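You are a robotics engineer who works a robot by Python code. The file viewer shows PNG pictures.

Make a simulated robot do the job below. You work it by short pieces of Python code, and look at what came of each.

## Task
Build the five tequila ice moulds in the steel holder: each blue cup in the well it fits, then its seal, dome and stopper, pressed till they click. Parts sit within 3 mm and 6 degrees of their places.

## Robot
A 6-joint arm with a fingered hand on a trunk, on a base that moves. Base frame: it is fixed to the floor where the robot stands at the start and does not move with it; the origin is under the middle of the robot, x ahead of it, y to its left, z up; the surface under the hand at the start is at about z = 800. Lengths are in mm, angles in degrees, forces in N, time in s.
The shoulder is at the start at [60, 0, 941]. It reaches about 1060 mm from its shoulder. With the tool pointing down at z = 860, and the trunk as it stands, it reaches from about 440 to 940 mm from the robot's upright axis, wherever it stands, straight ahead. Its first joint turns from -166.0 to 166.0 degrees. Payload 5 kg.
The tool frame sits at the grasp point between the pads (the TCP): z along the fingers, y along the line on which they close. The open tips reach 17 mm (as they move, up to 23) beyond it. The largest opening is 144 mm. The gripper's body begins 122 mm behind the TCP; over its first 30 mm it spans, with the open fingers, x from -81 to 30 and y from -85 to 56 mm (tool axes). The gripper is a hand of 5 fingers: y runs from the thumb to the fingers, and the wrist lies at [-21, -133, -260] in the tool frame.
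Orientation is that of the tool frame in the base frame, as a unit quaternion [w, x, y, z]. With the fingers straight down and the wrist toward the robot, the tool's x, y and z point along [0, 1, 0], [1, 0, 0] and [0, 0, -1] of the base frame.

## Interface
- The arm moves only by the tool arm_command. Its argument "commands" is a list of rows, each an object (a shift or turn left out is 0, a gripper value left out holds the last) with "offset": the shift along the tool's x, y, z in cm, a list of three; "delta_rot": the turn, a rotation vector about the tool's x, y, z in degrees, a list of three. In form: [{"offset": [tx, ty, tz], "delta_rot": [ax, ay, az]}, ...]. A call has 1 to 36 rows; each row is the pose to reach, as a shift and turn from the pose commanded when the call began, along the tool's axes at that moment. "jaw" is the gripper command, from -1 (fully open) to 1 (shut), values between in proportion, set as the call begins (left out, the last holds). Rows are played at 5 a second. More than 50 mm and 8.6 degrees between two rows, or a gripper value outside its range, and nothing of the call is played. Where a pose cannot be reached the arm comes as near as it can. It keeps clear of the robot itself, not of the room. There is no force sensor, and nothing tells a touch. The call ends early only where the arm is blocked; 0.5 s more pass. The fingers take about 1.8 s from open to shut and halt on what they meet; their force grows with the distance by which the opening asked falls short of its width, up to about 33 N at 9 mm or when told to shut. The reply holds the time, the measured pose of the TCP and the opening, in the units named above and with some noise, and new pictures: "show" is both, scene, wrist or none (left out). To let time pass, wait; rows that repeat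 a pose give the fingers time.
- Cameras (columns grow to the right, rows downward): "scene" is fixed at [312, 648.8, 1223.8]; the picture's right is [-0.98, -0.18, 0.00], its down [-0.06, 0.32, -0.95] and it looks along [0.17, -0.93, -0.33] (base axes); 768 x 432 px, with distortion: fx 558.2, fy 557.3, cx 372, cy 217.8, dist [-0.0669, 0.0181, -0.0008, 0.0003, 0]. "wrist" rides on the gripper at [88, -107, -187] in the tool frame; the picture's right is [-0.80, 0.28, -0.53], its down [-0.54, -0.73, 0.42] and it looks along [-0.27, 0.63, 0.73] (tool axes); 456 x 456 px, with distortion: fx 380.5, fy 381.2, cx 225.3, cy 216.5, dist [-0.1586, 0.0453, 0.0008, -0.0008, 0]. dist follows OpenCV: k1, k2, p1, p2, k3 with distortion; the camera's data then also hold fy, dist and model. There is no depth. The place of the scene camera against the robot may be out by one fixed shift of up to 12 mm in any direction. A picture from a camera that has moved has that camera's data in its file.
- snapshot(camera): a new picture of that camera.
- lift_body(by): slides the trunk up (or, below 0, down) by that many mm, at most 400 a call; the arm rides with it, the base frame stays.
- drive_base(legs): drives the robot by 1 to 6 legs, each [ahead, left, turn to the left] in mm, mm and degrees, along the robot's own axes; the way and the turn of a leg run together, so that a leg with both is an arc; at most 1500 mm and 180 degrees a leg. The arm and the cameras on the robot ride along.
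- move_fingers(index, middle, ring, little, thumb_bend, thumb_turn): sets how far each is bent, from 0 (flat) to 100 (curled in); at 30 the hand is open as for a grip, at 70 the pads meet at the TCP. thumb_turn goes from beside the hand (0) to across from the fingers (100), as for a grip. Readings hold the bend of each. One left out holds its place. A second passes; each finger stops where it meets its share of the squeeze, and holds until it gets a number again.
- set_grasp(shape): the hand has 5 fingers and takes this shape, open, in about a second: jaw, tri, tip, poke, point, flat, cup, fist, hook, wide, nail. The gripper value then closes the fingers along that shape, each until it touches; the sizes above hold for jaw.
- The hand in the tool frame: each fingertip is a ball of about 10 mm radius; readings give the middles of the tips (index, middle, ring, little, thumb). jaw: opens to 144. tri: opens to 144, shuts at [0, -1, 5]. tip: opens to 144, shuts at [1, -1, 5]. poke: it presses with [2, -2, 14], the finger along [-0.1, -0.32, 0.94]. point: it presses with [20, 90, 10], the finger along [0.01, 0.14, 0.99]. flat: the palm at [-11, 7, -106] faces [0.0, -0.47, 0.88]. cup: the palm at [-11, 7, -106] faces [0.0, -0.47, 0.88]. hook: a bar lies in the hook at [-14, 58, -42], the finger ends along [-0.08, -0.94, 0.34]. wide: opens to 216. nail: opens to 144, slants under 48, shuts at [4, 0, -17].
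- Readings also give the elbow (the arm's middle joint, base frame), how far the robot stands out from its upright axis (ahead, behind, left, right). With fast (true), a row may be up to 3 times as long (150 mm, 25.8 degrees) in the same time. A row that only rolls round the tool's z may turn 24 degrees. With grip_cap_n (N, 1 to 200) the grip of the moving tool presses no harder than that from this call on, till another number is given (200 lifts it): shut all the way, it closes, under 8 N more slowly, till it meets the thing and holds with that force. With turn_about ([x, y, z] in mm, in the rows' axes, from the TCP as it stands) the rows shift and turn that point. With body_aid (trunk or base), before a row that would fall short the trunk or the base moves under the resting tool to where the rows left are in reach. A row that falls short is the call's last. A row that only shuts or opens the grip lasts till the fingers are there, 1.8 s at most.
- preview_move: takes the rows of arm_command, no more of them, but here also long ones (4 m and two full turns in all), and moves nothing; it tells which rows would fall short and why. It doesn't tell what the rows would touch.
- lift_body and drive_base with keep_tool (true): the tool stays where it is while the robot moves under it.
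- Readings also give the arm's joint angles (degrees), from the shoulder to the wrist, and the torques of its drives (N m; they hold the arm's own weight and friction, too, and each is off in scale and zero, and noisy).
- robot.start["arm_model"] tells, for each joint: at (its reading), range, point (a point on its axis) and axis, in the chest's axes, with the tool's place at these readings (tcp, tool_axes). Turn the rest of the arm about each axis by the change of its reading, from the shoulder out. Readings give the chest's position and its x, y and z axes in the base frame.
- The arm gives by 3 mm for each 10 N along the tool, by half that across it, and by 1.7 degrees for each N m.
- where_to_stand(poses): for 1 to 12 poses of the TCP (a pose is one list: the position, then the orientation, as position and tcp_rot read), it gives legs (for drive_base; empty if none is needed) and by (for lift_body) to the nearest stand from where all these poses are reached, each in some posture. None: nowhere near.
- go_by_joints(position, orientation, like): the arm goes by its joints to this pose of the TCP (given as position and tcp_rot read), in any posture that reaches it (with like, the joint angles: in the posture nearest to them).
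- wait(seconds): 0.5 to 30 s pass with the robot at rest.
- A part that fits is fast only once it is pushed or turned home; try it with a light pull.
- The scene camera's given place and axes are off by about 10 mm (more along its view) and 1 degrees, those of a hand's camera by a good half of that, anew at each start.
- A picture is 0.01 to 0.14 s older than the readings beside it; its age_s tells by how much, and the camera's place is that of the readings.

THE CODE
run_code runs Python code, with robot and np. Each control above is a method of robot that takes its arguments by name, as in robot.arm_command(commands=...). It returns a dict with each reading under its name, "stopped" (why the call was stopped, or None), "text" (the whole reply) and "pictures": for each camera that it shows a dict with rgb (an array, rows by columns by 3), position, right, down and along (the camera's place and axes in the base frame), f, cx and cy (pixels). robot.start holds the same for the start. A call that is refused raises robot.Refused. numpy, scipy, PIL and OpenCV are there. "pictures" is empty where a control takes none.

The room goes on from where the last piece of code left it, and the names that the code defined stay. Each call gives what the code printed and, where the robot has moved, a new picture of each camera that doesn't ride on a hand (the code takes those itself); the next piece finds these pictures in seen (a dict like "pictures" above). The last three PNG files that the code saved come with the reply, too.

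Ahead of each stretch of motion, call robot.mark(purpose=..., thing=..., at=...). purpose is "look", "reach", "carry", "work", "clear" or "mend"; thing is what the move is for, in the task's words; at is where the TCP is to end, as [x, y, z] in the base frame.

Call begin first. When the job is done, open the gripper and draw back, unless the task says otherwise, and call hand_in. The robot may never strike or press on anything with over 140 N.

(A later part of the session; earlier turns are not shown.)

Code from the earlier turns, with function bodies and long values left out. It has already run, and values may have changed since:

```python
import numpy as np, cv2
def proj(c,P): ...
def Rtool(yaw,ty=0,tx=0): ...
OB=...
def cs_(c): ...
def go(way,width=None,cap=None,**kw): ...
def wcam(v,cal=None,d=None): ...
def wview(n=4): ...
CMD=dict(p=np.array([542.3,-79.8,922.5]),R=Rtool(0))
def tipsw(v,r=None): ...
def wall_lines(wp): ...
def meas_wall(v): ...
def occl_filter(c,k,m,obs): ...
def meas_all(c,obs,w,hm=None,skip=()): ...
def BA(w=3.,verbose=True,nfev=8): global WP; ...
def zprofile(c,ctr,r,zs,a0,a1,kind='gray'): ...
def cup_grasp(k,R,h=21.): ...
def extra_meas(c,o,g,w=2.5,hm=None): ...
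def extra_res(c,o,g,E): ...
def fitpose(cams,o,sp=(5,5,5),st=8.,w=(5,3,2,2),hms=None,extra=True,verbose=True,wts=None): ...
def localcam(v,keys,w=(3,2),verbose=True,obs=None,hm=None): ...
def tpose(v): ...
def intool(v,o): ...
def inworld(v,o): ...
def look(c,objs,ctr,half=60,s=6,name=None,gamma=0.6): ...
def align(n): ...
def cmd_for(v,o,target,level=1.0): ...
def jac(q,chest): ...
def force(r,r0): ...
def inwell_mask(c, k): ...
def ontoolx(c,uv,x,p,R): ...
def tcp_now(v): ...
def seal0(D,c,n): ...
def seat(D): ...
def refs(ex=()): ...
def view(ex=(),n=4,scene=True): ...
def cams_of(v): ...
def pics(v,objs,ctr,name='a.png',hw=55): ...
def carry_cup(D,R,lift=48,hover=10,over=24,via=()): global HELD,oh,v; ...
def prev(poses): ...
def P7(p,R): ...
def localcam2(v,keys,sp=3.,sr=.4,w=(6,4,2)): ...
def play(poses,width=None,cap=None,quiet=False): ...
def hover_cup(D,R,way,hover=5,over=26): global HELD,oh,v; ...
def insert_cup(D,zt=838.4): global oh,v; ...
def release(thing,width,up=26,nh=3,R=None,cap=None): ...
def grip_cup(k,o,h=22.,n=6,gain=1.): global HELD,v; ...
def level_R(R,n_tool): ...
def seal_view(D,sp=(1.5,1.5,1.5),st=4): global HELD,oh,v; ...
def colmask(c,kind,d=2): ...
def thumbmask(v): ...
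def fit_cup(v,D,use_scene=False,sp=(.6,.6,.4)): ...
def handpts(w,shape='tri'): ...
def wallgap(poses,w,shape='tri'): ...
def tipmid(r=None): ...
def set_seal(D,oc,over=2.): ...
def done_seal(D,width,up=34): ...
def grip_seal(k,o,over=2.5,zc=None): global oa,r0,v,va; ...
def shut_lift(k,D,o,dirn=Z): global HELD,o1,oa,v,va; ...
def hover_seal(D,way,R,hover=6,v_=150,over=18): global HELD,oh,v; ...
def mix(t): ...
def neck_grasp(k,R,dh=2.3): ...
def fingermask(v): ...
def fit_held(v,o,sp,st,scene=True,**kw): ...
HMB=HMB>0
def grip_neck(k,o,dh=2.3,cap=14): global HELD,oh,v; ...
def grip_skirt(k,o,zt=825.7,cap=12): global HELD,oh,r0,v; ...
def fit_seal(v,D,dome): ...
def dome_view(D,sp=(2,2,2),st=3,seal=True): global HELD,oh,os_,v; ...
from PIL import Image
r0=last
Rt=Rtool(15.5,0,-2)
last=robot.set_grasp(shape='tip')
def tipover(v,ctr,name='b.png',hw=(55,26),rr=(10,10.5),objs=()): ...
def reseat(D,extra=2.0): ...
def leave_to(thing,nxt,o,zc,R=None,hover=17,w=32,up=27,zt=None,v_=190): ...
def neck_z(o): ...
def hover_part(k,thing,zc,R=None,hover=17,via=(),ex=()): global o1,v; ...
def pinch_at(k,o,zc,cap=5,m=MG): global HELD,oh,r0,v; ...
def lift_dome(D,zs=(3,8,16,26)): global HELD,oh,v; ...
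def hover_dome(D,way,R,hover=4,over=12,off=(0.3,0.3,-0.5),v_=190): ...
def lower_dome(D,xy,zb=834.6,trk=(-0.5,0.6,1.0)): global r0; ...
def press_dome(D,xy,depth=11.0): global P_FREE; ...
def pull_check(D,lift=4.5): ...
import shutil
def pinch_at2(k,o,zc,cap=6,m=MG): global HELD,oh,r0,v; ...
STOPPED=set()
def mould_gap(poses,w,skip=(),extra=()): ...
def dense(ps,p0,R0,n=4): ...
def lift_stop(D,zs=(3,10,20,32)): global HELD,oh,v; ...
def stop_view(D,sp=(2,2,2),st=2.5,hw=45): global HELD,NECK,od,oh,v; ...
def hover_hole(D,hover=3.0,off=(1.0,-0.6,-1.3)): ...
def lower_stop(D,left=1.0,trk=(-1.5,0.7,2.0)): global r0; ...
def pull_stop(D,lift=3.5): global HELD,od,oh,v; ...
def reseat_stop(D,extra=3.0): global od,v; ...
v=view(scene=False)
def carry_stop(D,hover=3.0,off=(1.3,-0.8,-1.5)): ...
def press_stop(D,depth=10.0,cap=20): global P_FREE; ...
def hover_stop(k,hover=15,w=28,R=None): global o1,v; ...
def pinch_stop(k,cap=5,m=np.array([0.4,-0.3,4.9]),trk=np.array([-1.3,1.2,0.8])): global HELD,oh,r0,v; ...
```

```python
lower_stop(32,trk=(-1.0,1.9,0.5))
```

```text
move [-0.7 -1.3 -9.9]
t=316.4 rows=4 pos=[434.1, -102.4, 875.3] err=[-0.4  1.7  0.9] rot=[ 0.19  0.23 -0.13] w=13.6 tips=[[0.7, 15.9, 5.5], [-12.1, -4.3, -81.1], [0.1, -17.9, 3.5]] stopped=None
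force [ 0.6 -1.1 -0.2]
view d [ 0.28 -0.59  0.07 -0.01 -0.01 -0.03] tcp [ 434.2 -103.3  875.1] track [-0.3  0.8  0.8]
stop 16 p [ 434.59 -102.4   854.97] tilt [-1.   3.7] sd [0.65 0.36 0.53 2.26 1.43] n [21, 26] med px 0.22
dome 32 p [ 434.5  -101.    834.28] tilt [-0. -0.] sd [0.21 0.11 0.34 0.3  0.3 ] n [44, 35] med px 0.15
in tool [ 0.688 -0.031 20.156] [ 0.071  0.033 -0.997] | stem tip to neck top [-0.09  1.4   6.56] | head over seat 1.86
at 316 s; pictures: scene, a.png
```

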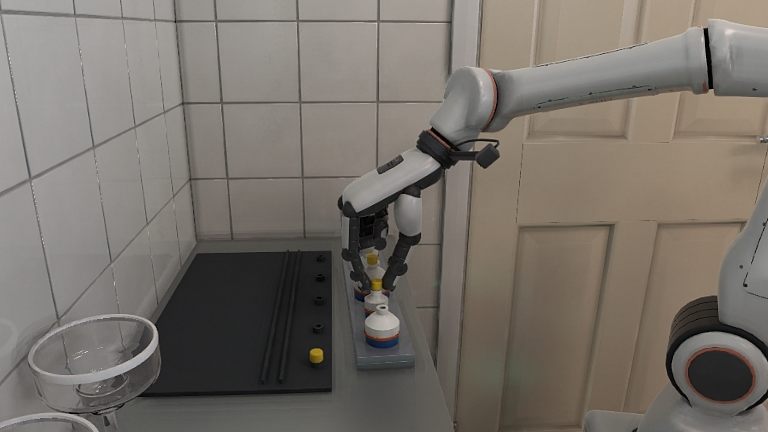

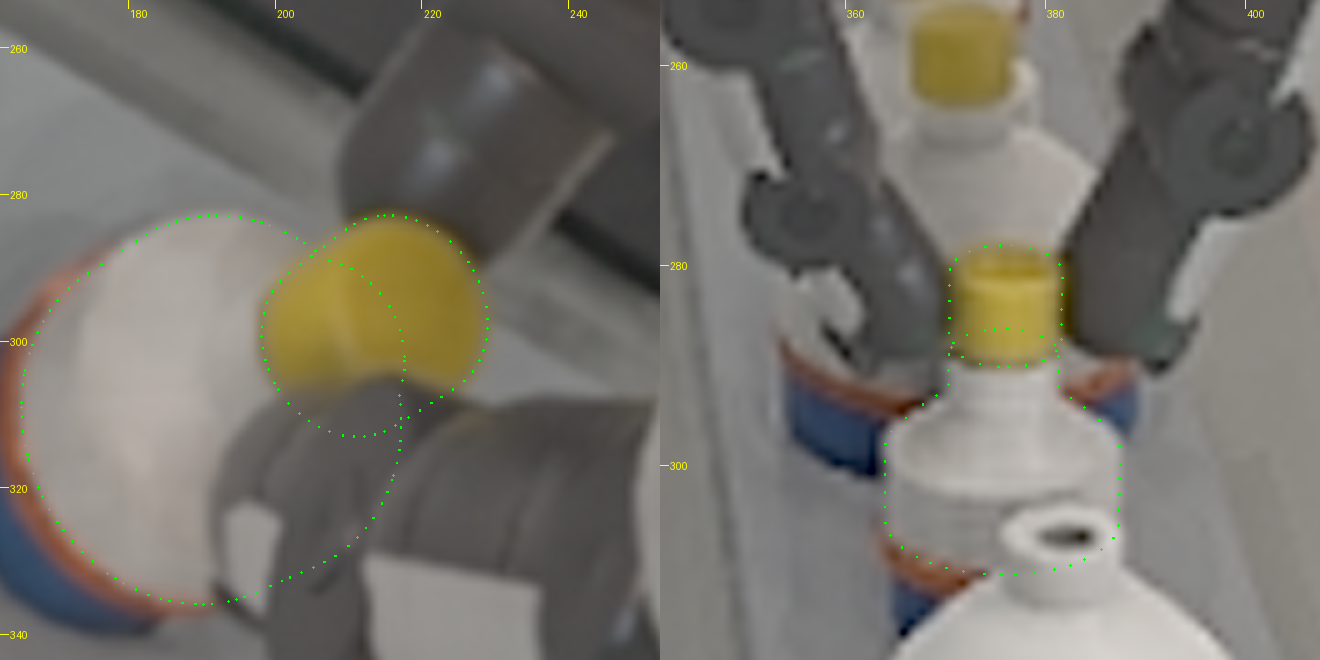

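```python
press_stop(32,depth=10.5); shutil.copy('a.png','b.png')
pull_stop(32,lift=3.5)
```

```text
move [-0.2  0.3] 12.4
t=317.4 rows=4 pos=[434.1, -102.6, 872.3] err=[-0.3  1.2 10.3] rot=[ 0.1  -0.28 -0.22] w=13.9 tips=[[1.8, 15.6, 4.4], [-11.5, -2.5, -83.3], [-0.1, -15.3, 3.5]] stopped=None
force [-1.2 -0.1 17.1]
view d [-0.45 -0.9  -0.61 -0.06  0.03  0.  ] tcp [ 433.4 -103.8  871.6] track [-0.9  0.   9.6]
stop 16 p [ 434.85 -101.99  853.41] tilt [-1.7  4.4] sd [0.66 0.38 0.58 2.3  1.57] n [18, 26] med px 0.2
dome 32 p [ 434.42 -100.9   834.2 ] tilt [0. 0.] sd [0.21 0.11 0.34 0.3  0.3 ] n [50, 34] med px 0.14
in tool [ 1.372  1.107 18.226] [ 0.082  0.031 -0.996] | stem tip to neck top [-0.43  1.09  8.04] | head over seat 0.37
t=318.6 rows=4 pos=[433.6, -102.1, 877.9] err=[-0.8  1.7  1.1] rot=[-0.04  0.11 -0.06] w=11.5 tips=[[0.6, 16.0, 6.8], [-11.5, -2.5, -83.3], [0.0, -16.9, 3.8]] stopped=None
force [-0.7 -2.5 -1.3]
view d [ 0.06 -0.86 -0.18 -0.03  0.   -0.03] tcp [ 433.1 -103.3  877.8] track [-1.2  0.5  1.1]
stop 16 p [ 434.01 -102.27  858.35] tilt [-1.7  5.4] sd [0.59 0.35 0.55 1.87 1.31] n [19, 26] med px 0.18
dome 32 p [ 433.84 -101.8   838.33] tilt [0.1 0.5] sd [0.31 0.15 0.46 1.24 1.09] n [48, 37] med px 0.13
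dome lifted 4.2 head over seat 1.2
at 319 s; pictures: scene, b.png, a.png
```

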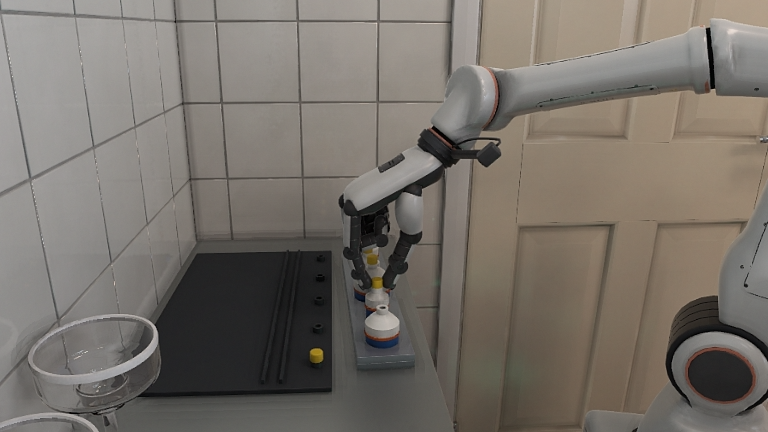

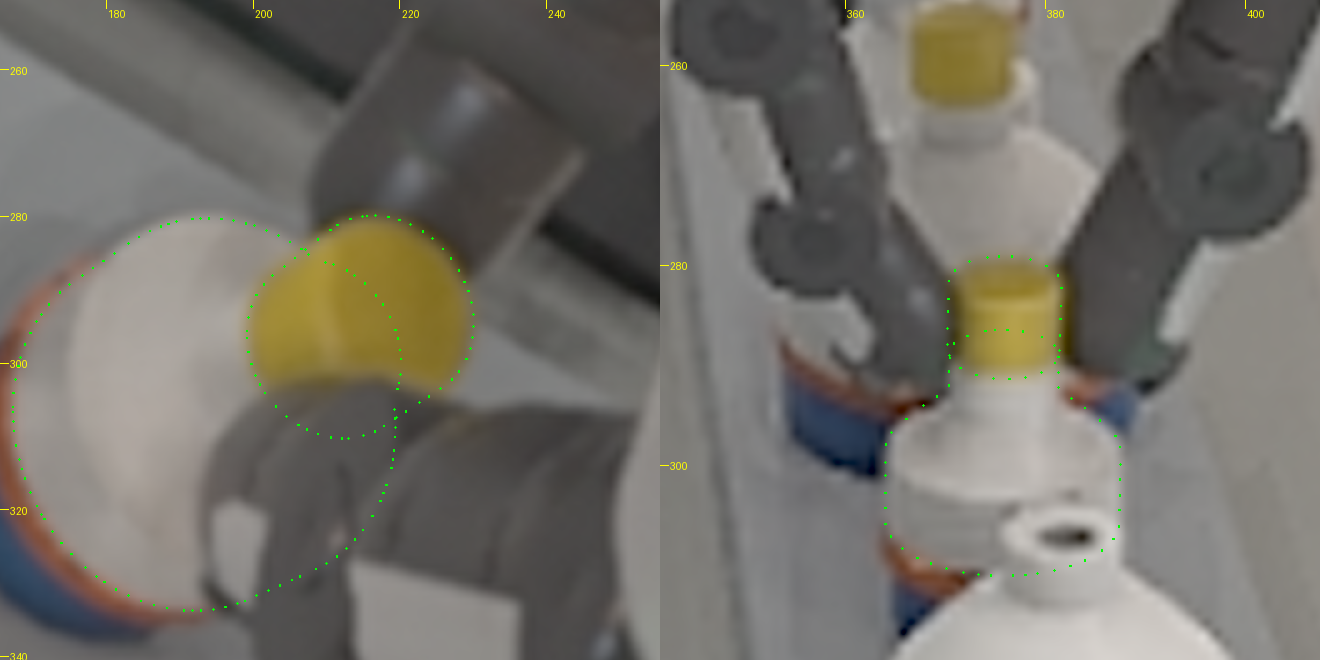

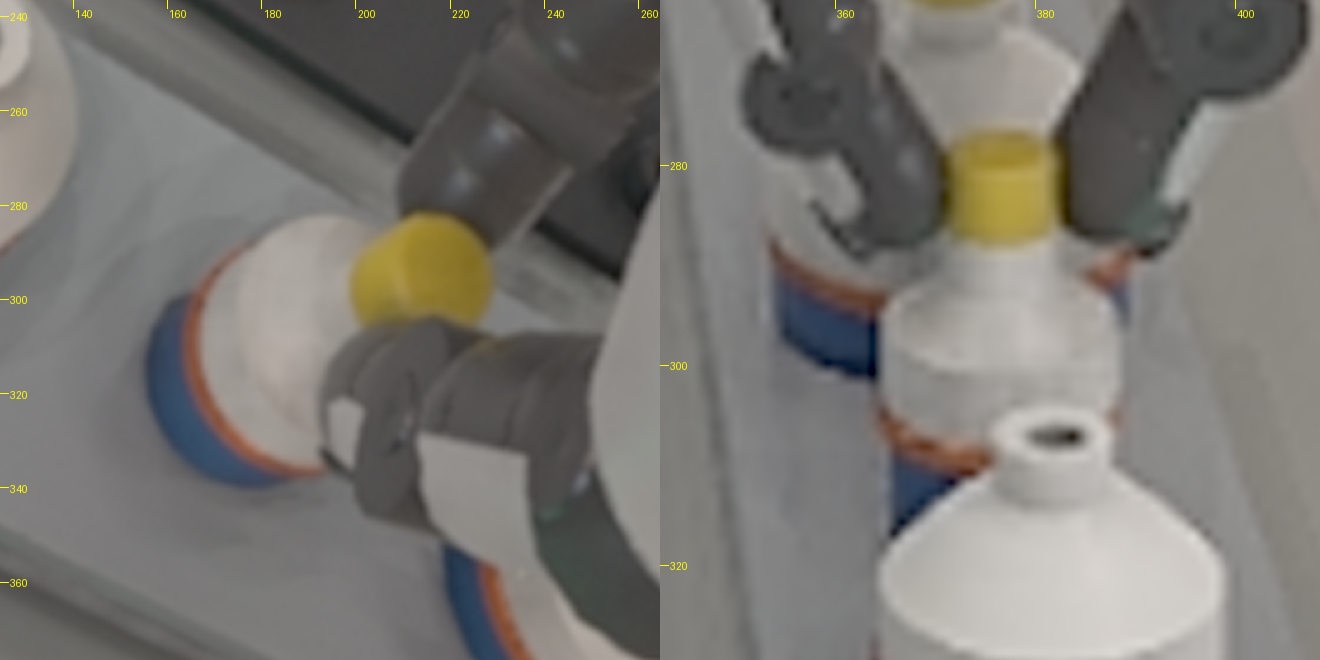

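```python
p=CMD['p'].copy(); R=CMD['R']; dz=od['p'][2]-834.1+14
robot.mark(purpose='work',thing='mould (32 mm): seat it again and press the stopper home',at=(tcp_now(v)-[0,0,6]).round().tolist())
play([(p+[0,0.4,-z*dz],R) for z in (.2,.5,.8,1)],width=0,cap=22); print('force',force(last,r0).round(1))
stop_view(32,sp=(2,2,3))
```

```text
t=319.6 rows=4 pos=[434.6, -101.7, 870.6] err=[ 0.2  1.7 12.1] rot=[-0.04 -0.46 -0.14] w=13.7 tips=[[0.5, 15.0, 5.7], [-11.5, -2.5, -83.3], [0.7, -15.8, 4.0]] stopped=None
force [-0.4 -1.  23.6]
view d [-0.19 -0.44 -0.24 -0.02  0.01  0.  ] tcp [ 434.3 -102.5  870.3] track [-0.1  0.9 11.8]
stop 16 p [ 435.31 -100.89  853.44] tilt [-2.8  5.8] sd [0.66 0.37 0.6  2.27 1.41] n [16, 26] med px 0.21
dome 32 p [434.64 -99.87 834.12] tilt [0. 0.] sd [0.21 0.1  0.34 0.3  0.29] n [52, 34] med px 0.13
in tool [ 1.278  0.67  16.925] [ 0.109  0.022 -0.994] | stem tip to neck top [-0.66  1.04  7.92] | head over seat 0.49
at 320 s; pictures: scene, a.png
```

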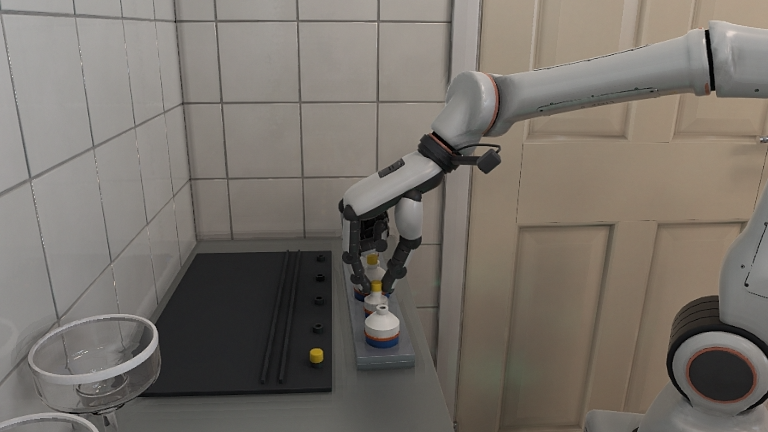

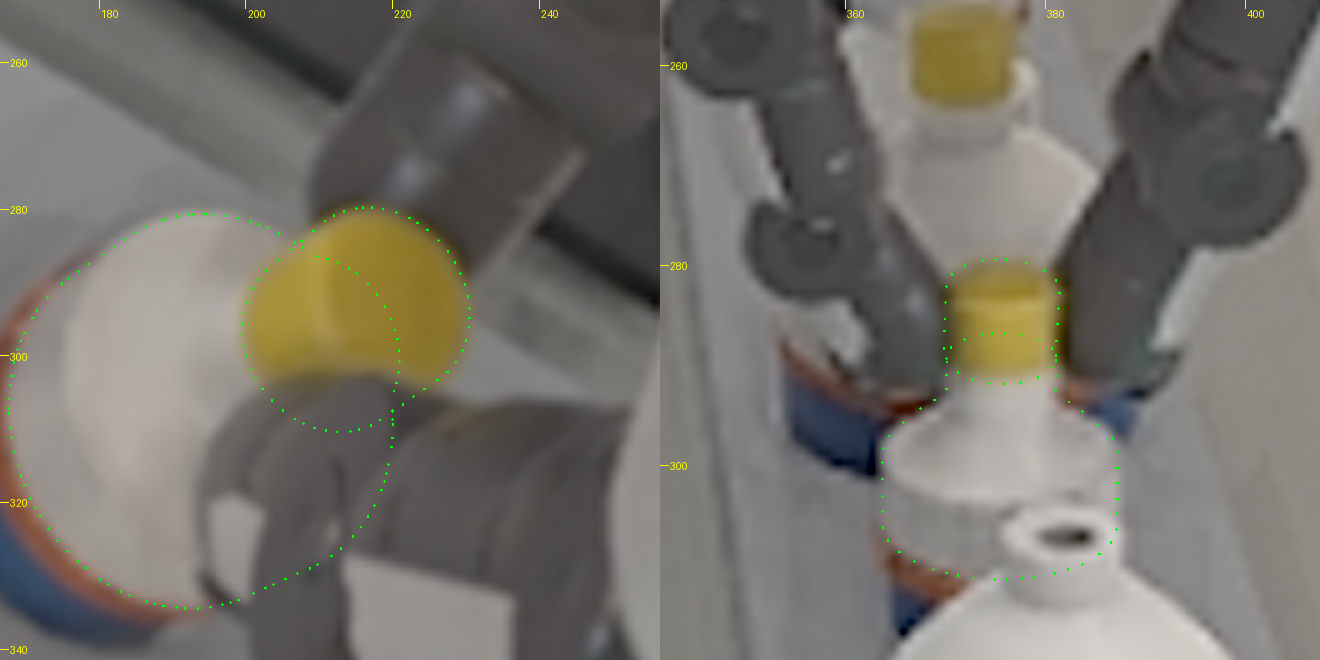

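```python
OB['d32']=dict(od); STOPPED.add(32)
p=CMD['p'].copy(); R=CMD['R']
robot.mark(purpose='clear',thing='stopper',at=(p+[0,0,47]).round().tolist())
play([(p+[0,0,z],R) for z in (6,10)],width=0,cap=6)
release('stopper',28,up=36,nh=2)
hover_stop('p1')
```

```text
t=320.5 rows=2 pos=[432.7, -103.9, 872.0] err=[-1.7 -0.5  3.5] rot=[ 0.07 -0.11 -0.22] w=13.9 tips=[[1.1, 15.9, 4.4], [-12.5, -3.3, -84.2], [-0.2, -16.1, 4.3]] stopped=None
t=322.8 rows=5 pos=[433.7, -103.2, 904.5] err=[-0.7  0.2 -0. ] rot=[-0.13  0.18 -0.23] w=27.8 tips=[[-0.1, 23.5, 5.8], [-12.3, -5.5, -67.2], [-0.8, -24.8, 4.2]] stopped=None
gap (10.8, 5, 32, 1) at grasp (26.9, 0, 44, 3)
t=324.7 rows=7 pos=[492.5, 25.7, 842.2] err=[ 1.7  1.2 -0.4] rot=[-0.13  0.18 -0.14] w=27.8 tips=[[-0.1, 23.5, 5.8], [-12.3, -5.5, -67.2], [-0.8, -24.8, 4.2]] stopped=None
view d [-0.42 -0.07 -0.27 -0.    0.    0.  ] tcp [492.   25.2 841.8] track [ 1.2  0.7 -0.8]
at 325 s; pictures: scene, a.png
```

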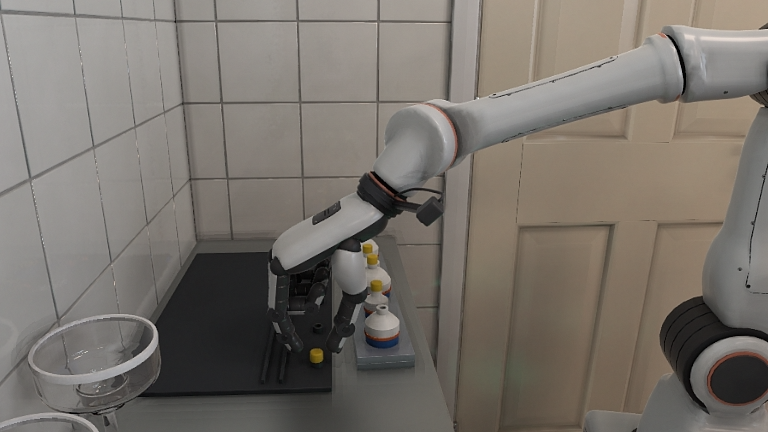

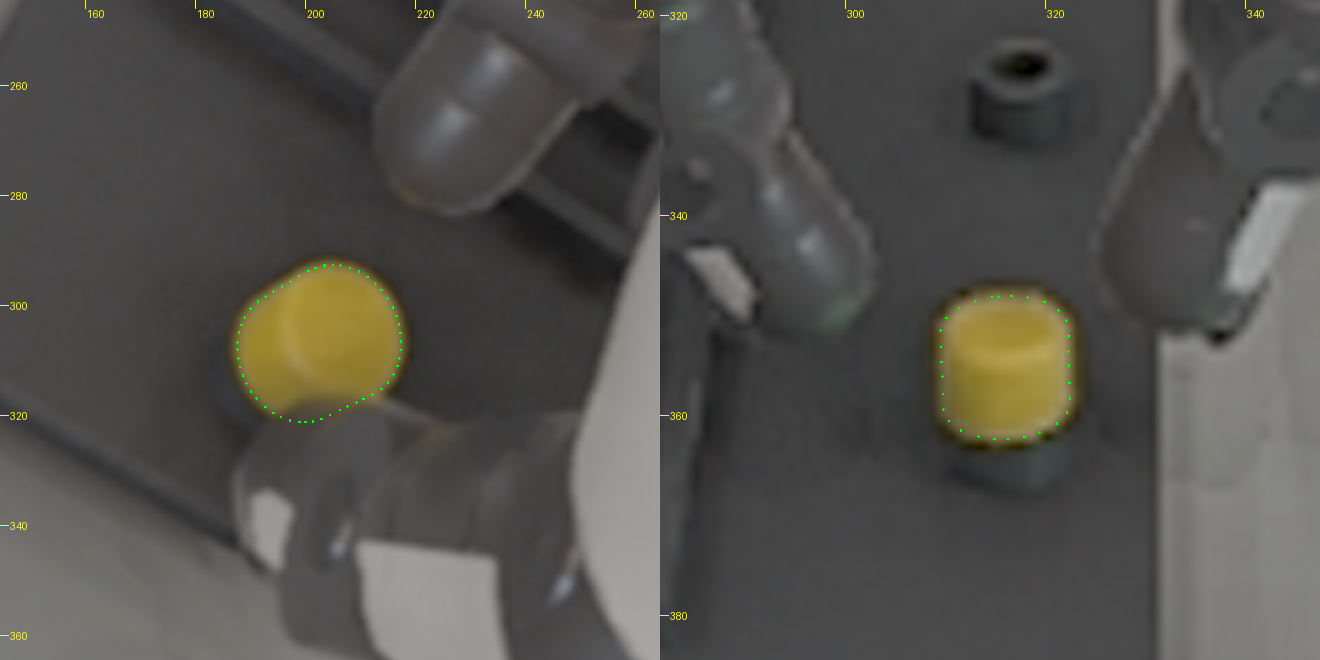

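```python
pinch_stop('p1')
```

```text
move [  0.3  -0.1 -14.4]
t=325.6 rows=4 pos=[490.2, 25.1, 829.5] err=[-0.9  0.7  1.3] rot=[-0.06  0.28 -0.22] w=27.8 tips=[[-0.1, 23.5, 5.8], [-12.3, -5.5, -67.2], [-0.8, -24.8, 4.2]] stopped=None
[ 0.6 -0.3  0.8]
view d [-0.48 -0.47 -0.18 -0.    0.    0.  ] tcp [489.9  24.3 829. ] track [-1.2 -0.1  0.9]
left [ 0.9  1.2 -0.7]
t=326.9 rows=1 pos=[490.7, 25.5, 829.0] err=[-0.9  0.4  1.2] rot=[-0.13  0.18 -0.14] w=13.3 tips=[[0.8, 15.3, 6.0], [-12.0, -5.1, -72.3], [0.3, -17.4, 4.5]] stopped=None
t=327.6 rows=1 pos=[490.7, 25.5, 829.0] err=[-0.9  0.4  1.2] rot=[-0.13  0.18 -0.14] w=13.9 tips=[[0.8, 15.3, 6.0], [-11.2, -4.1, -79.7], [0.3, -17.4, 4.5]] stopped=None
[-1.8 -0.3  1.5]
view d [0. 0. 0. 0. 0. 0.] tcp [490.4  25.3 828.7] track [-1.3  0.2  0.9]
stop 16 p [490.61  25.95 807.66] tilt [0.  0.3] sd [0.44 0.3  0.32 1.44 1.23] n [19, 30] med px 0.11
[ 0.571 -0.273 21.038] [ 0.005  0.033 -0.999]
at 328 s; pictures: scene, a.png
```

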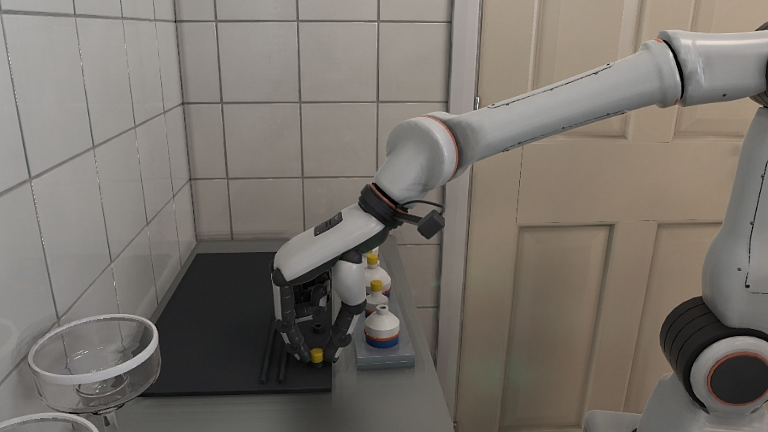

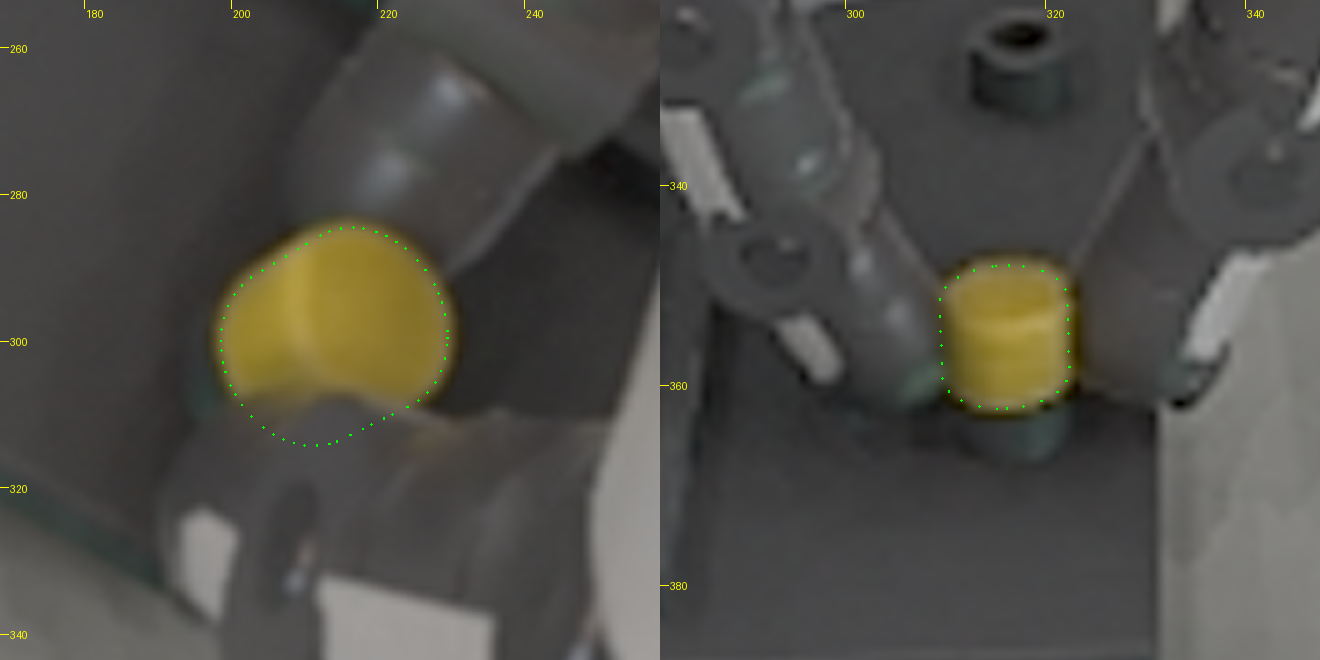

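```python
carry_stop(44,hover=3.5,off=(0.8,-1.0,-0.8))
```

```text
gap (16.3, 23, 44, 1)
t=329.7 rows=8 pos=[412.1, -34.4, 893.9] err=[-2.8  2.6  2.9] rot=[0.05 0.04 0.03] w=14.0 tips=[[0.8, 15.3, 6.0], [-11.6, -3.5, -80.7], [0.3, -17.4, 4.5]] stopped=None
view d [0. 0. 0. 0. 0. 0.] tcp [412.2 -34.9 893.7] track [-2.6  2.2  2.7]
stop 16 p [411.83 -34.67 873.86] tilt [-0.8  3.4] sd [0.71 0.4  0.48 2.6  1.55] n [20, 26] med px 0.14
dome 44 p [414.59 -34.12 834.46] tilt [0. 0.] sd [0.16 0.1  0.27 0.26 0.28] n [76, 59] med px 0.14
in tool [ 0.258 -1.025 19.793] [ 0.062  0.037 -0.997] | stem tip to neck top [ 2.78  0.57 -6.16] | head over seat 14.57
at 330 s; pictures: scene, a.png
```

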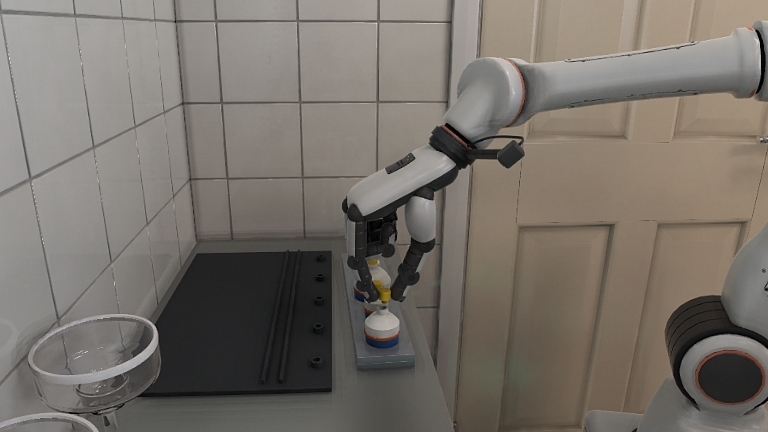

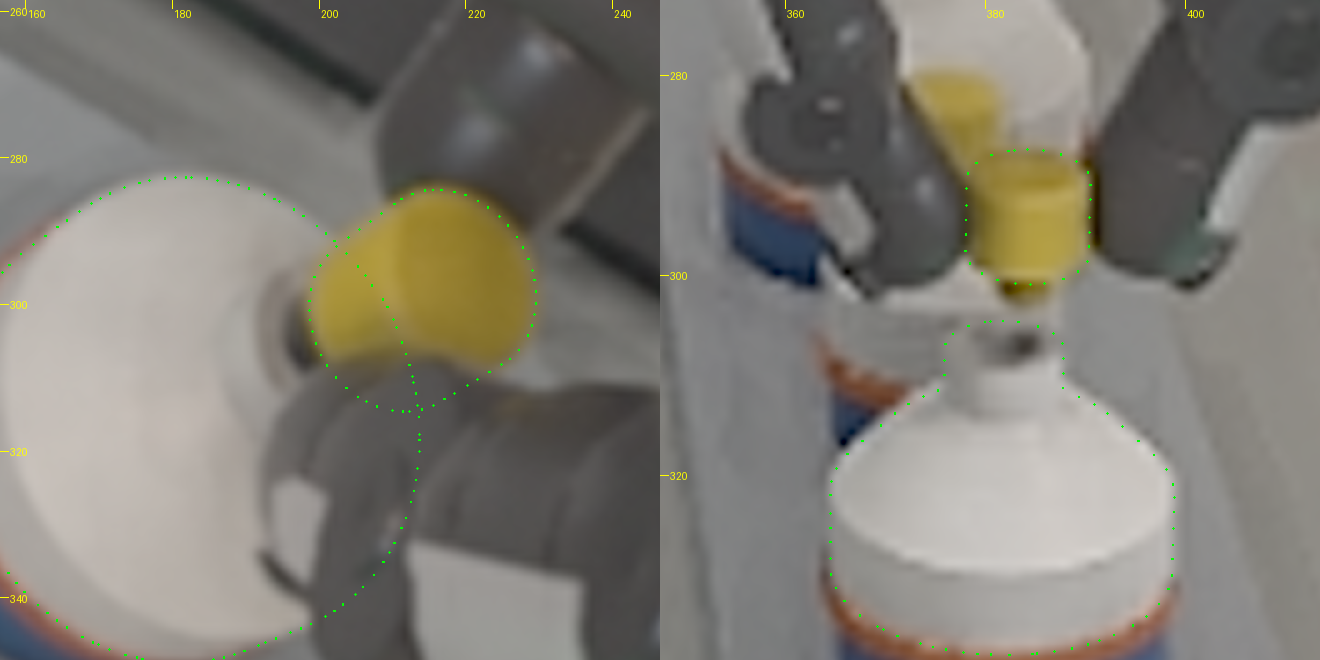

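```python
p=CMD['p'].copy(); R=CMD['R']
play([(p+[1.6,0.3,-1.5],R),(p+[1.9,0.4,-3.6],R)])
stop_view(44)
```

```text
t=330.5 rows=2 pos=[414.8, -34.7, 889.0] err=[-2.   1.9  1.6] rot=[ 0.03  0.2  -0.13] w=12.4 tips=[[0.8, 15.3, 6.0], [-11.6, -3.5, -80.7], [2.0, -18.3, 4.0]] stopped=None
view d [0. 0. 0. 0. 0. 0.] tcp [414.4 -34.7 889. ] track [-2.4  1.9  1.6]
stop 16 p [414.14 -34.61 868.82] tilt [-0.7  4.3] sd [0.63 0.36 0.49 2.24 1.4 ] n [18, 25] med px 0.12
dome 44 p [414.6  -34.22 834.48] tilt [-0.  0.] sd [0.16 0.09 0.28 0.28 0.29] n [66, 56] med px 0.11
in tool [ 0.154 -0.857 20.116] [ 0.077  0.04  -0.996] | stem tip to neck top [ 0.45  0.4  -1.09] | head over seat 9.51
at 330 s; pictures: scene, a.png
```

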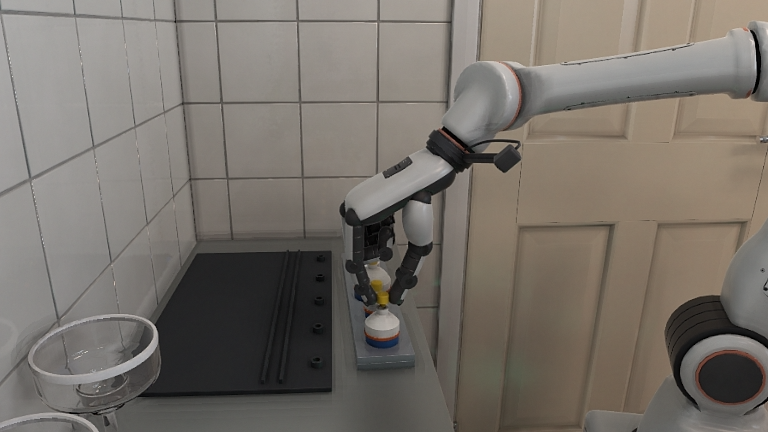

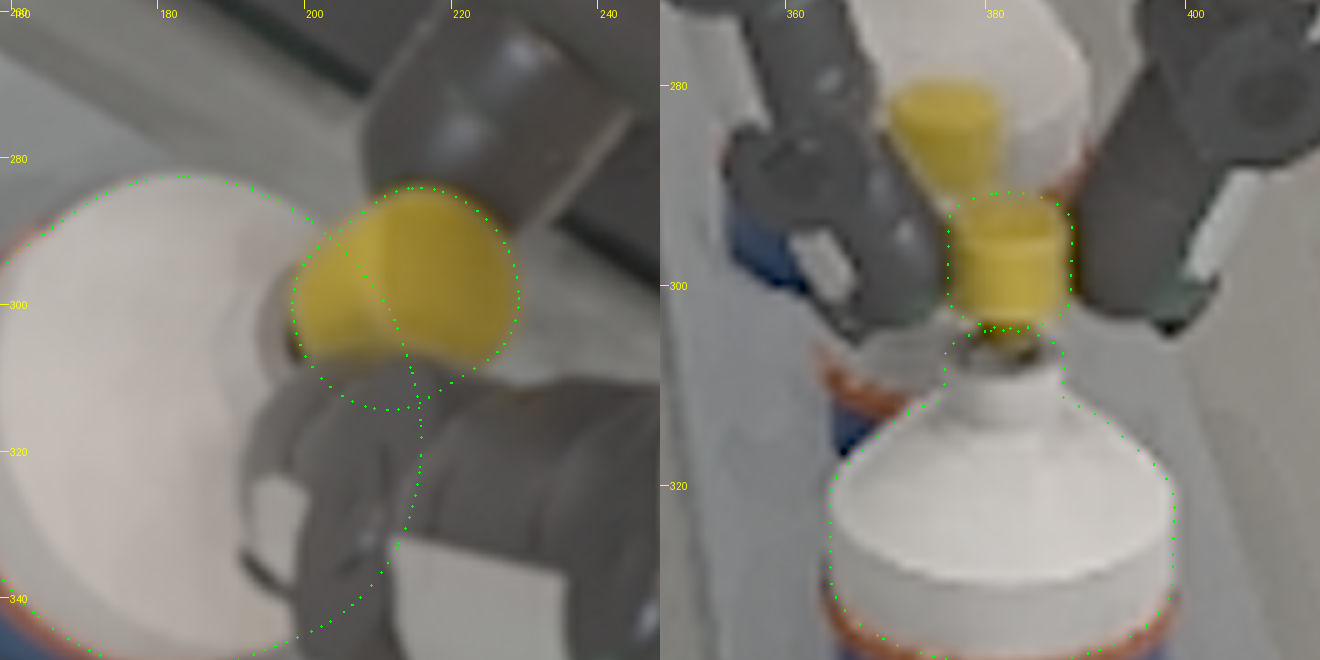

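```python
lower_stop(44,trk=(-1.8,1.5,1.6))
```

```text
move [ 0.2  0.2 -8.5]
t=331.5 rows=4 pos=[416.4, -35.9, 880.4] err=[-0.6  0.5  1.5] rot=[-0.04  0.11 -0.13] w=13.2 tips=[[0.8, 15.3, 6.0], [-11.6, -3.5, -80.7], [2.0, -18.3, 4.0]] stopped=None
force [ 2.5  1.4 -0.3]
view d [0. 0. 0. 0. 0. 0.] tcp [416.7 -36.  880.3] track [-0.2  0.4  1.4]
stop 16 p [415.96 -35.68 860.99] tilt [-1.3  5.4] sd [0.68 0.39 0.51 2.27 1.47] n [18, 28] med px 0.17
dome 44 p [415.33 -34.79 834.49] tilt [0.1 0. ] sd [0.17 0.09 0.28 0.29 0.29] n [67, 52] med px 0.11
in tool [ 0.537 -1.297 19.28 ] [ 0.097  0.036 -0.995] | stem tip to neck top [-0.59  0.91  6.74] | head over seat 1.67
at 332 s; pictures: scene, a.png
```

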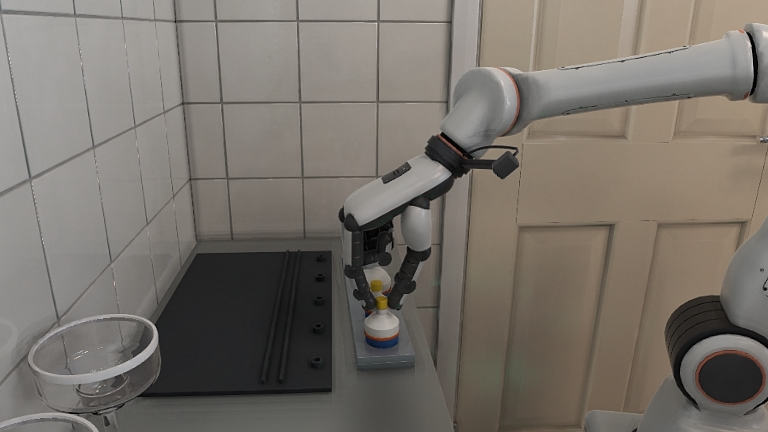

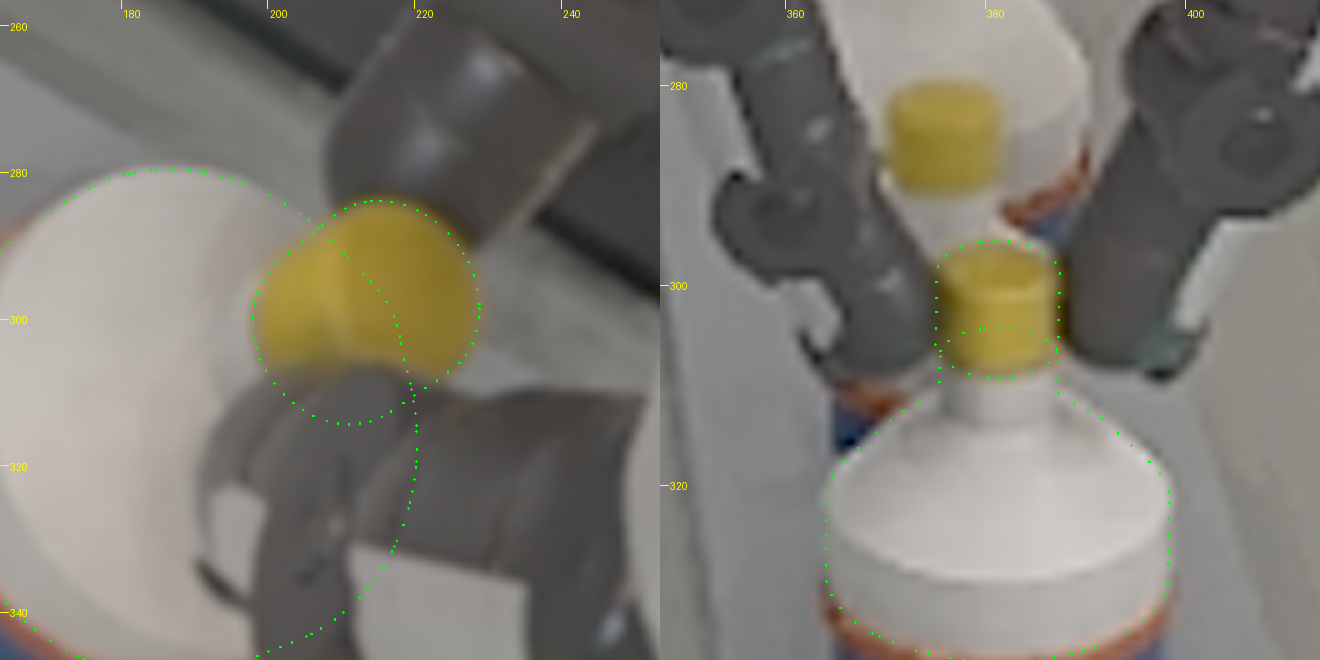

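```python
press_stop(44,depth=12.5,cap=22); shutil.copy('a.png','b.png')
pull_stop(44,lift=3.2)
```

```text
move [-0.6 -0.4] 14.2
t=332.6 rows=4 pos=[415.0, -35.9, 878.2] err=[-1.3  0.9 13.5] rot=[ 0.12 -0.44 -0.23] w=14.1 tips=[[3.2, 13.6, 5.3], [-11.9, -4.1, -81.9], [0.0, -17.0, 2.7]] stopped=None
force [-2.4 -0.1 24.2]
view d [0. 0. 0. 0. 0. 0.] tcp [415.3 -36.1 877.7] track [-1.   0.7 13. ]
stop 16 p [415.42 -35.61 859.54] tilt [-2.2  4.8] sd [0.67 0.38 0.52 2.24 1.4 ] n [19, 28] med px 0.17
dome 44 p [415.18 -34.66 834.28] tilt [-0.   0.1] sd [0.17 0.1  0.28 0.29 0.29] n [66, 52] med px 0.1
in tool [ 0.49  -0.554 18.142] [ 0.091  0.028 -0.995] | stem tip to neck top [-0.27  0.99  7.98] | head over seat 0.43
t=333.9 rows=4 pos=[414.8, -36.2, 883.5] err=[-1.5  0.6  1.7] rot=[ 0.05  0.04 -0.13] w=12.3 tips=[[1.7, 16.3, 6.6], [-11.9, -4.1, -81.9], [0.1, -18.2, 4.8]] stopped=None
force [-0.9  0.8  0.2]
view d [0. 0. 0. 0. 0. 0.] tcp [414.8 -36.6 883.4] track [-1.5  0.2  1.6]
stop 16 p [414.25 -36.41 864.28] tilt [-2.4  4.9] sd [0.59 0.35 0.5  1.86 1.3 ] n [21, 29] med px 0.26
dome 44 p [413.98 -35.14 838.92] tilt [ 0.2 -0.4] sd [0.23 0.14 0.35 0.8  0.96] n [70, 53] med px 0.12
dome lifted 4.8 head over seat 0.5
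at 334 s; pictures: scene, b.png, a.png
```

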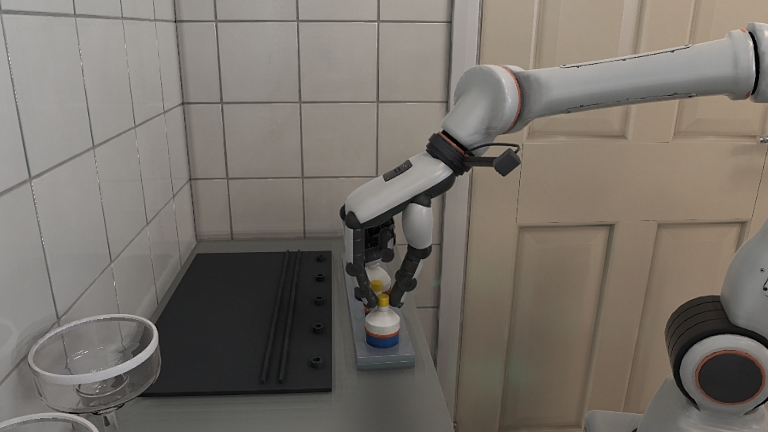

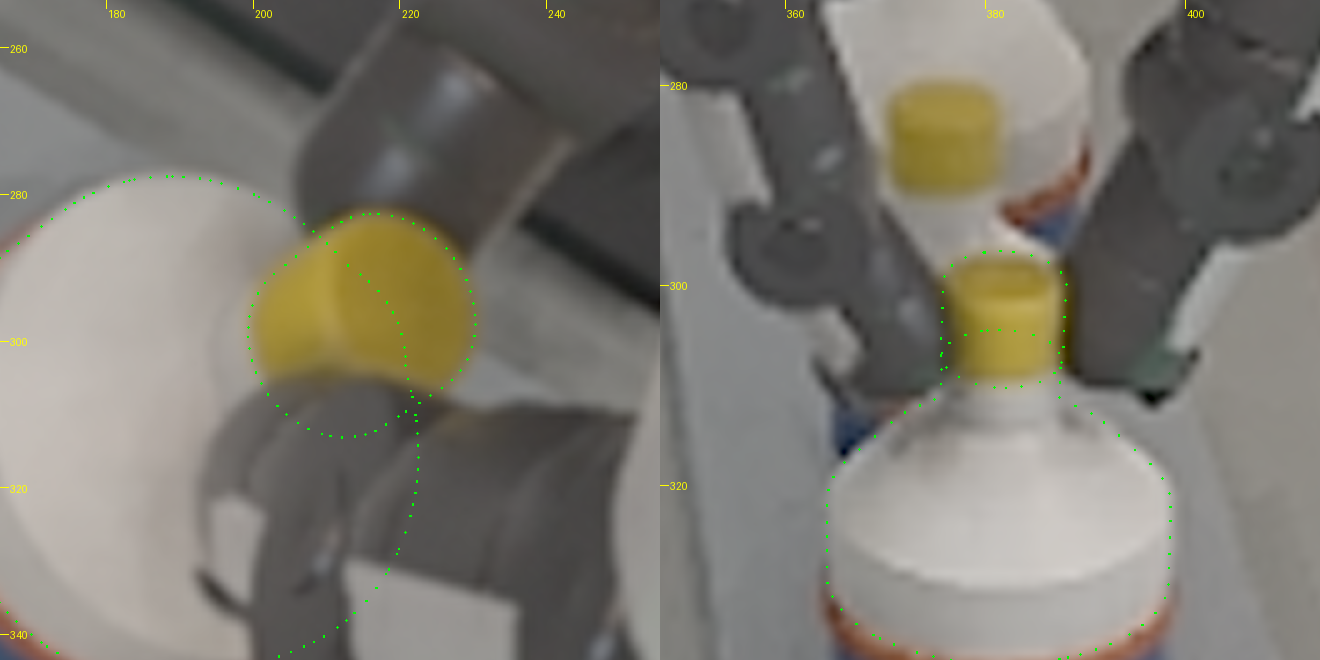

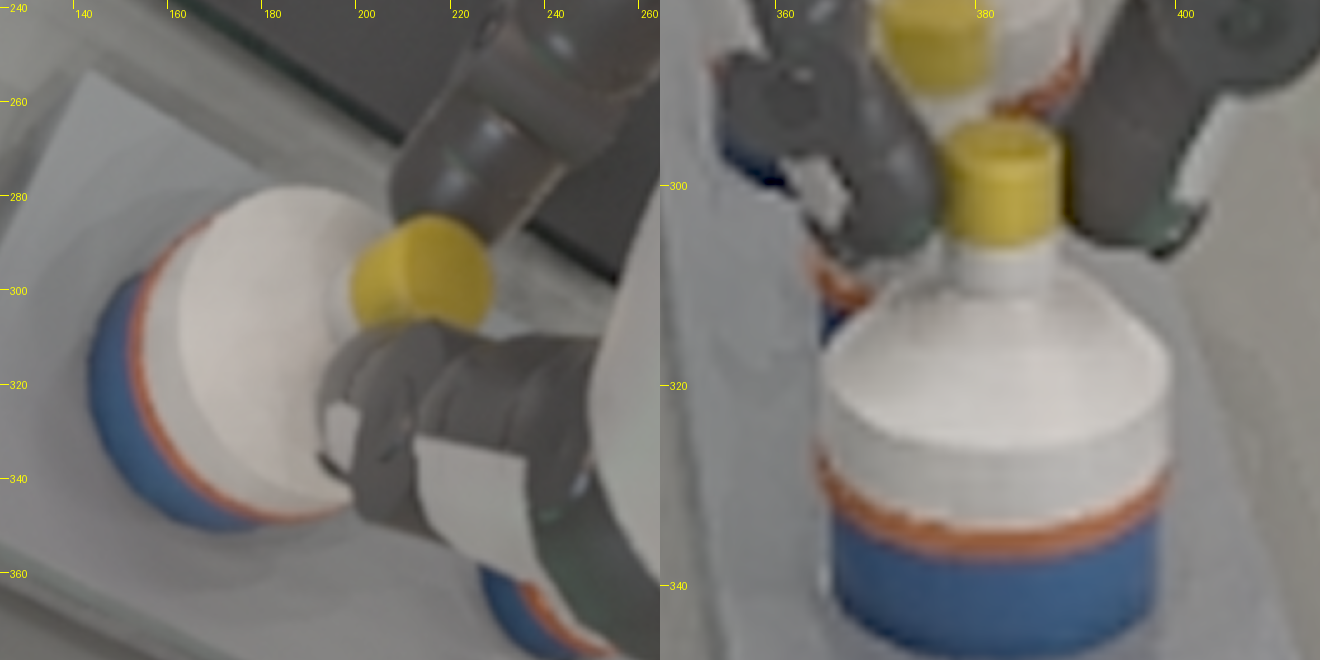

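```python
reseat_stop(44)
c0=wcam(v); p,R=tpose(v)
def camat(pn,Rn_):
    A=Rn_@R.T; c=dict(c0); c['position']=pn+A@(np.array(c0['position'])-p)
    for k in ('right','down','along'): c[k]=A@np.array(c0[k])
    return c
pts=[]
for D in (44,32,56,38,50):
    w=OB['w%d'%D]['p']; pts.append([np.r_[w[:2],z]+r*np.array([np.cos(a),np.sin(a),0]) for z,r in ((819,D/2),(846,D/2),(834+D/2+22,8)) for a in np.linspace(0,6.28,8,endpoint=False)])
pts=np.array(pts)
hm=cv2.dilate((HMB|fingermask(v)).astype(np.uint8),np.ones((9,9)))>0
res=[]
for x in range(380,561,30):
  for y in range(-300,61,30):
    for z in (960,1000,1040,1080):
      for yaw in (15.5,0,-20,-40,35):
        uv=proj(camat(np.array([x,y,z],float),Rtool(yaw,0,-2)),pts.reshape(-1,3))
        ok=(uv>8).all(1)&(uv<448).all(1); i=np.clip(uv.round().astype(int),0,455); ok&=~hm[i[:,1],i[:,0]]
        f=ok.reshape(5,-1).mean(1)
        if f.min()>0.85: res.append((round(np.linalg.norm(np.array([x,y,z])-p)+2*abs(yaw-15.5)),x,y,z,yaw,f.round(2).tolist()))
print(sorted(res)[:12])
Image.fromarray((hm*255).astype(np.uint8)).save('b.png')
```

```text
t=334.9 rows=3 pos=[415.8, -35.2, 878.8] err=[-0.6  1.4  4.8] rot=[ 0.14 -0.03 -0.13] w=11.1 tips=[[0.9, 14.8, 6.8], [-11.9, -4.1, -81.9], [0.1, -18.2, 4.8]] stopped=None
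force [-0.1 -0.4  7.1]
view d [0. 0. 0. 0. 0. 0.] tcp [415.5 -35.5 878.9] track [-0.9  1.1  4.9]
dome 44 p [414.63 -34.52 835.08] tilt [-0.   0.2] sd [0.23 0.13 0.36 0.71 0.8 ] n [64, 50] med px 0.13
[(219, 440, -120, 1080, 15.5, [0.96, 1.0, 1.0, 1.0, 0.96]), (239, 470, -30, 1080, 0, [1.0, 1.0, 1.0, 1.0, 0.88]), (257, 440, -180, 1040, 35, [1.0, 1.0, 1.0, 1.0, 0.92]), (287, 410, -180, 1080, 35, [1.0, 1.0, 1.0, 0.88, 1.0]), (288, 440, -180, 1080, 35, [0.92, 1.0, 1.0, 1.0, 0.92])]
at 335 s; pictures: scene, b.png
```

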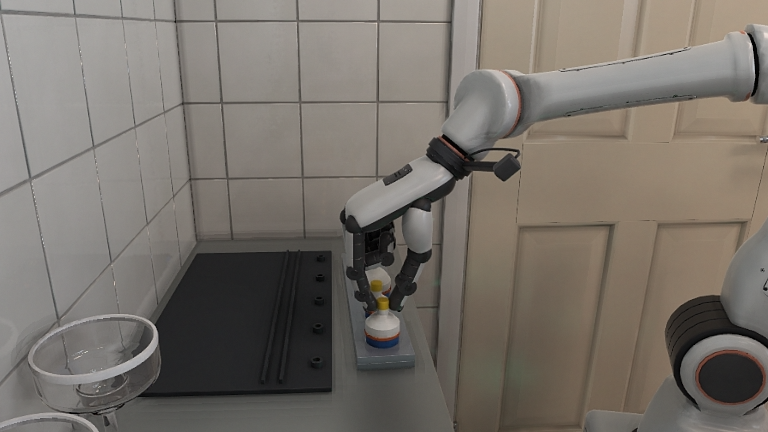

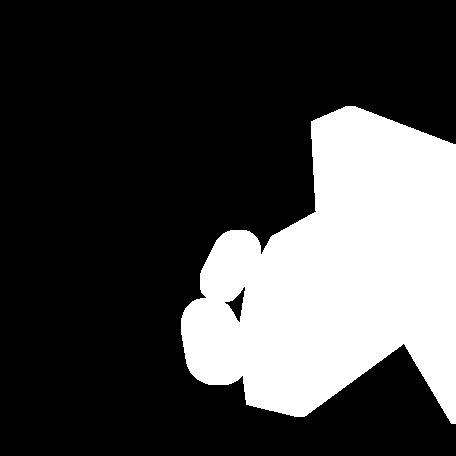

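```python
release('stopper',40,up=38,nh=2)
vA=view()
pe=np.array([440,-120,1080.])
robot.mark(purpose='clear',thing='the five finished moulds',at=pe.tolist())
go([(pe,Rt)],width=144,v=200)
vB=view(n=8)
def big(c,name,box,s):
    a=np.clip(c['rgb'],0,255).astype(np.uint8); im=Image.fromarray(a).crop(box); im.resize((int(im.width*s),int(im.height*s)),Image.LANCZOS).save(name)
big(wcam(vA),'a.png',(60,180,336,456),4)
big(wcam(vB),'b.png',(0,0,456,456),3)
big(cs_(vB['S']),'c.png',(320,215,440,375),7)
```

```text
t=337.2 rows=5 pos=[414.5, -34.3, 914.3] err=[-1.9  2.3  2.3] rot=[ 0.05  0.05 -0.22] w=39.0 tips=[[0.1, 30.8, 5.4], [-10.6, -5.9, -67.0], [0.3, -30.9, 3.3]] stopped=None
view d [0. 0. 0. 0. 0. 0.] tcp [414.6 -34.6 914.3] track [-1.8  2.   2.3]
t=339.1 rows=7 pos=[439.5, -120.4, 1082.7] err=[-0.5 -0.4  2.7] rot=[ 0.12  0.14 -0.13] w=131.5 tips=[[0.3, 82.0, 3.4], [-10.6, -5.9, -67.0], [-0.8, -82.3, 2.6]] stopped=None
view d [0. 0. 0. 0. 0. 0.] tcp [ 439.4 -120.2 1082.6] track [-0.6 -0.2  2.6]
at 341 s; pictures: scene, a.png, b.png, c.png
```

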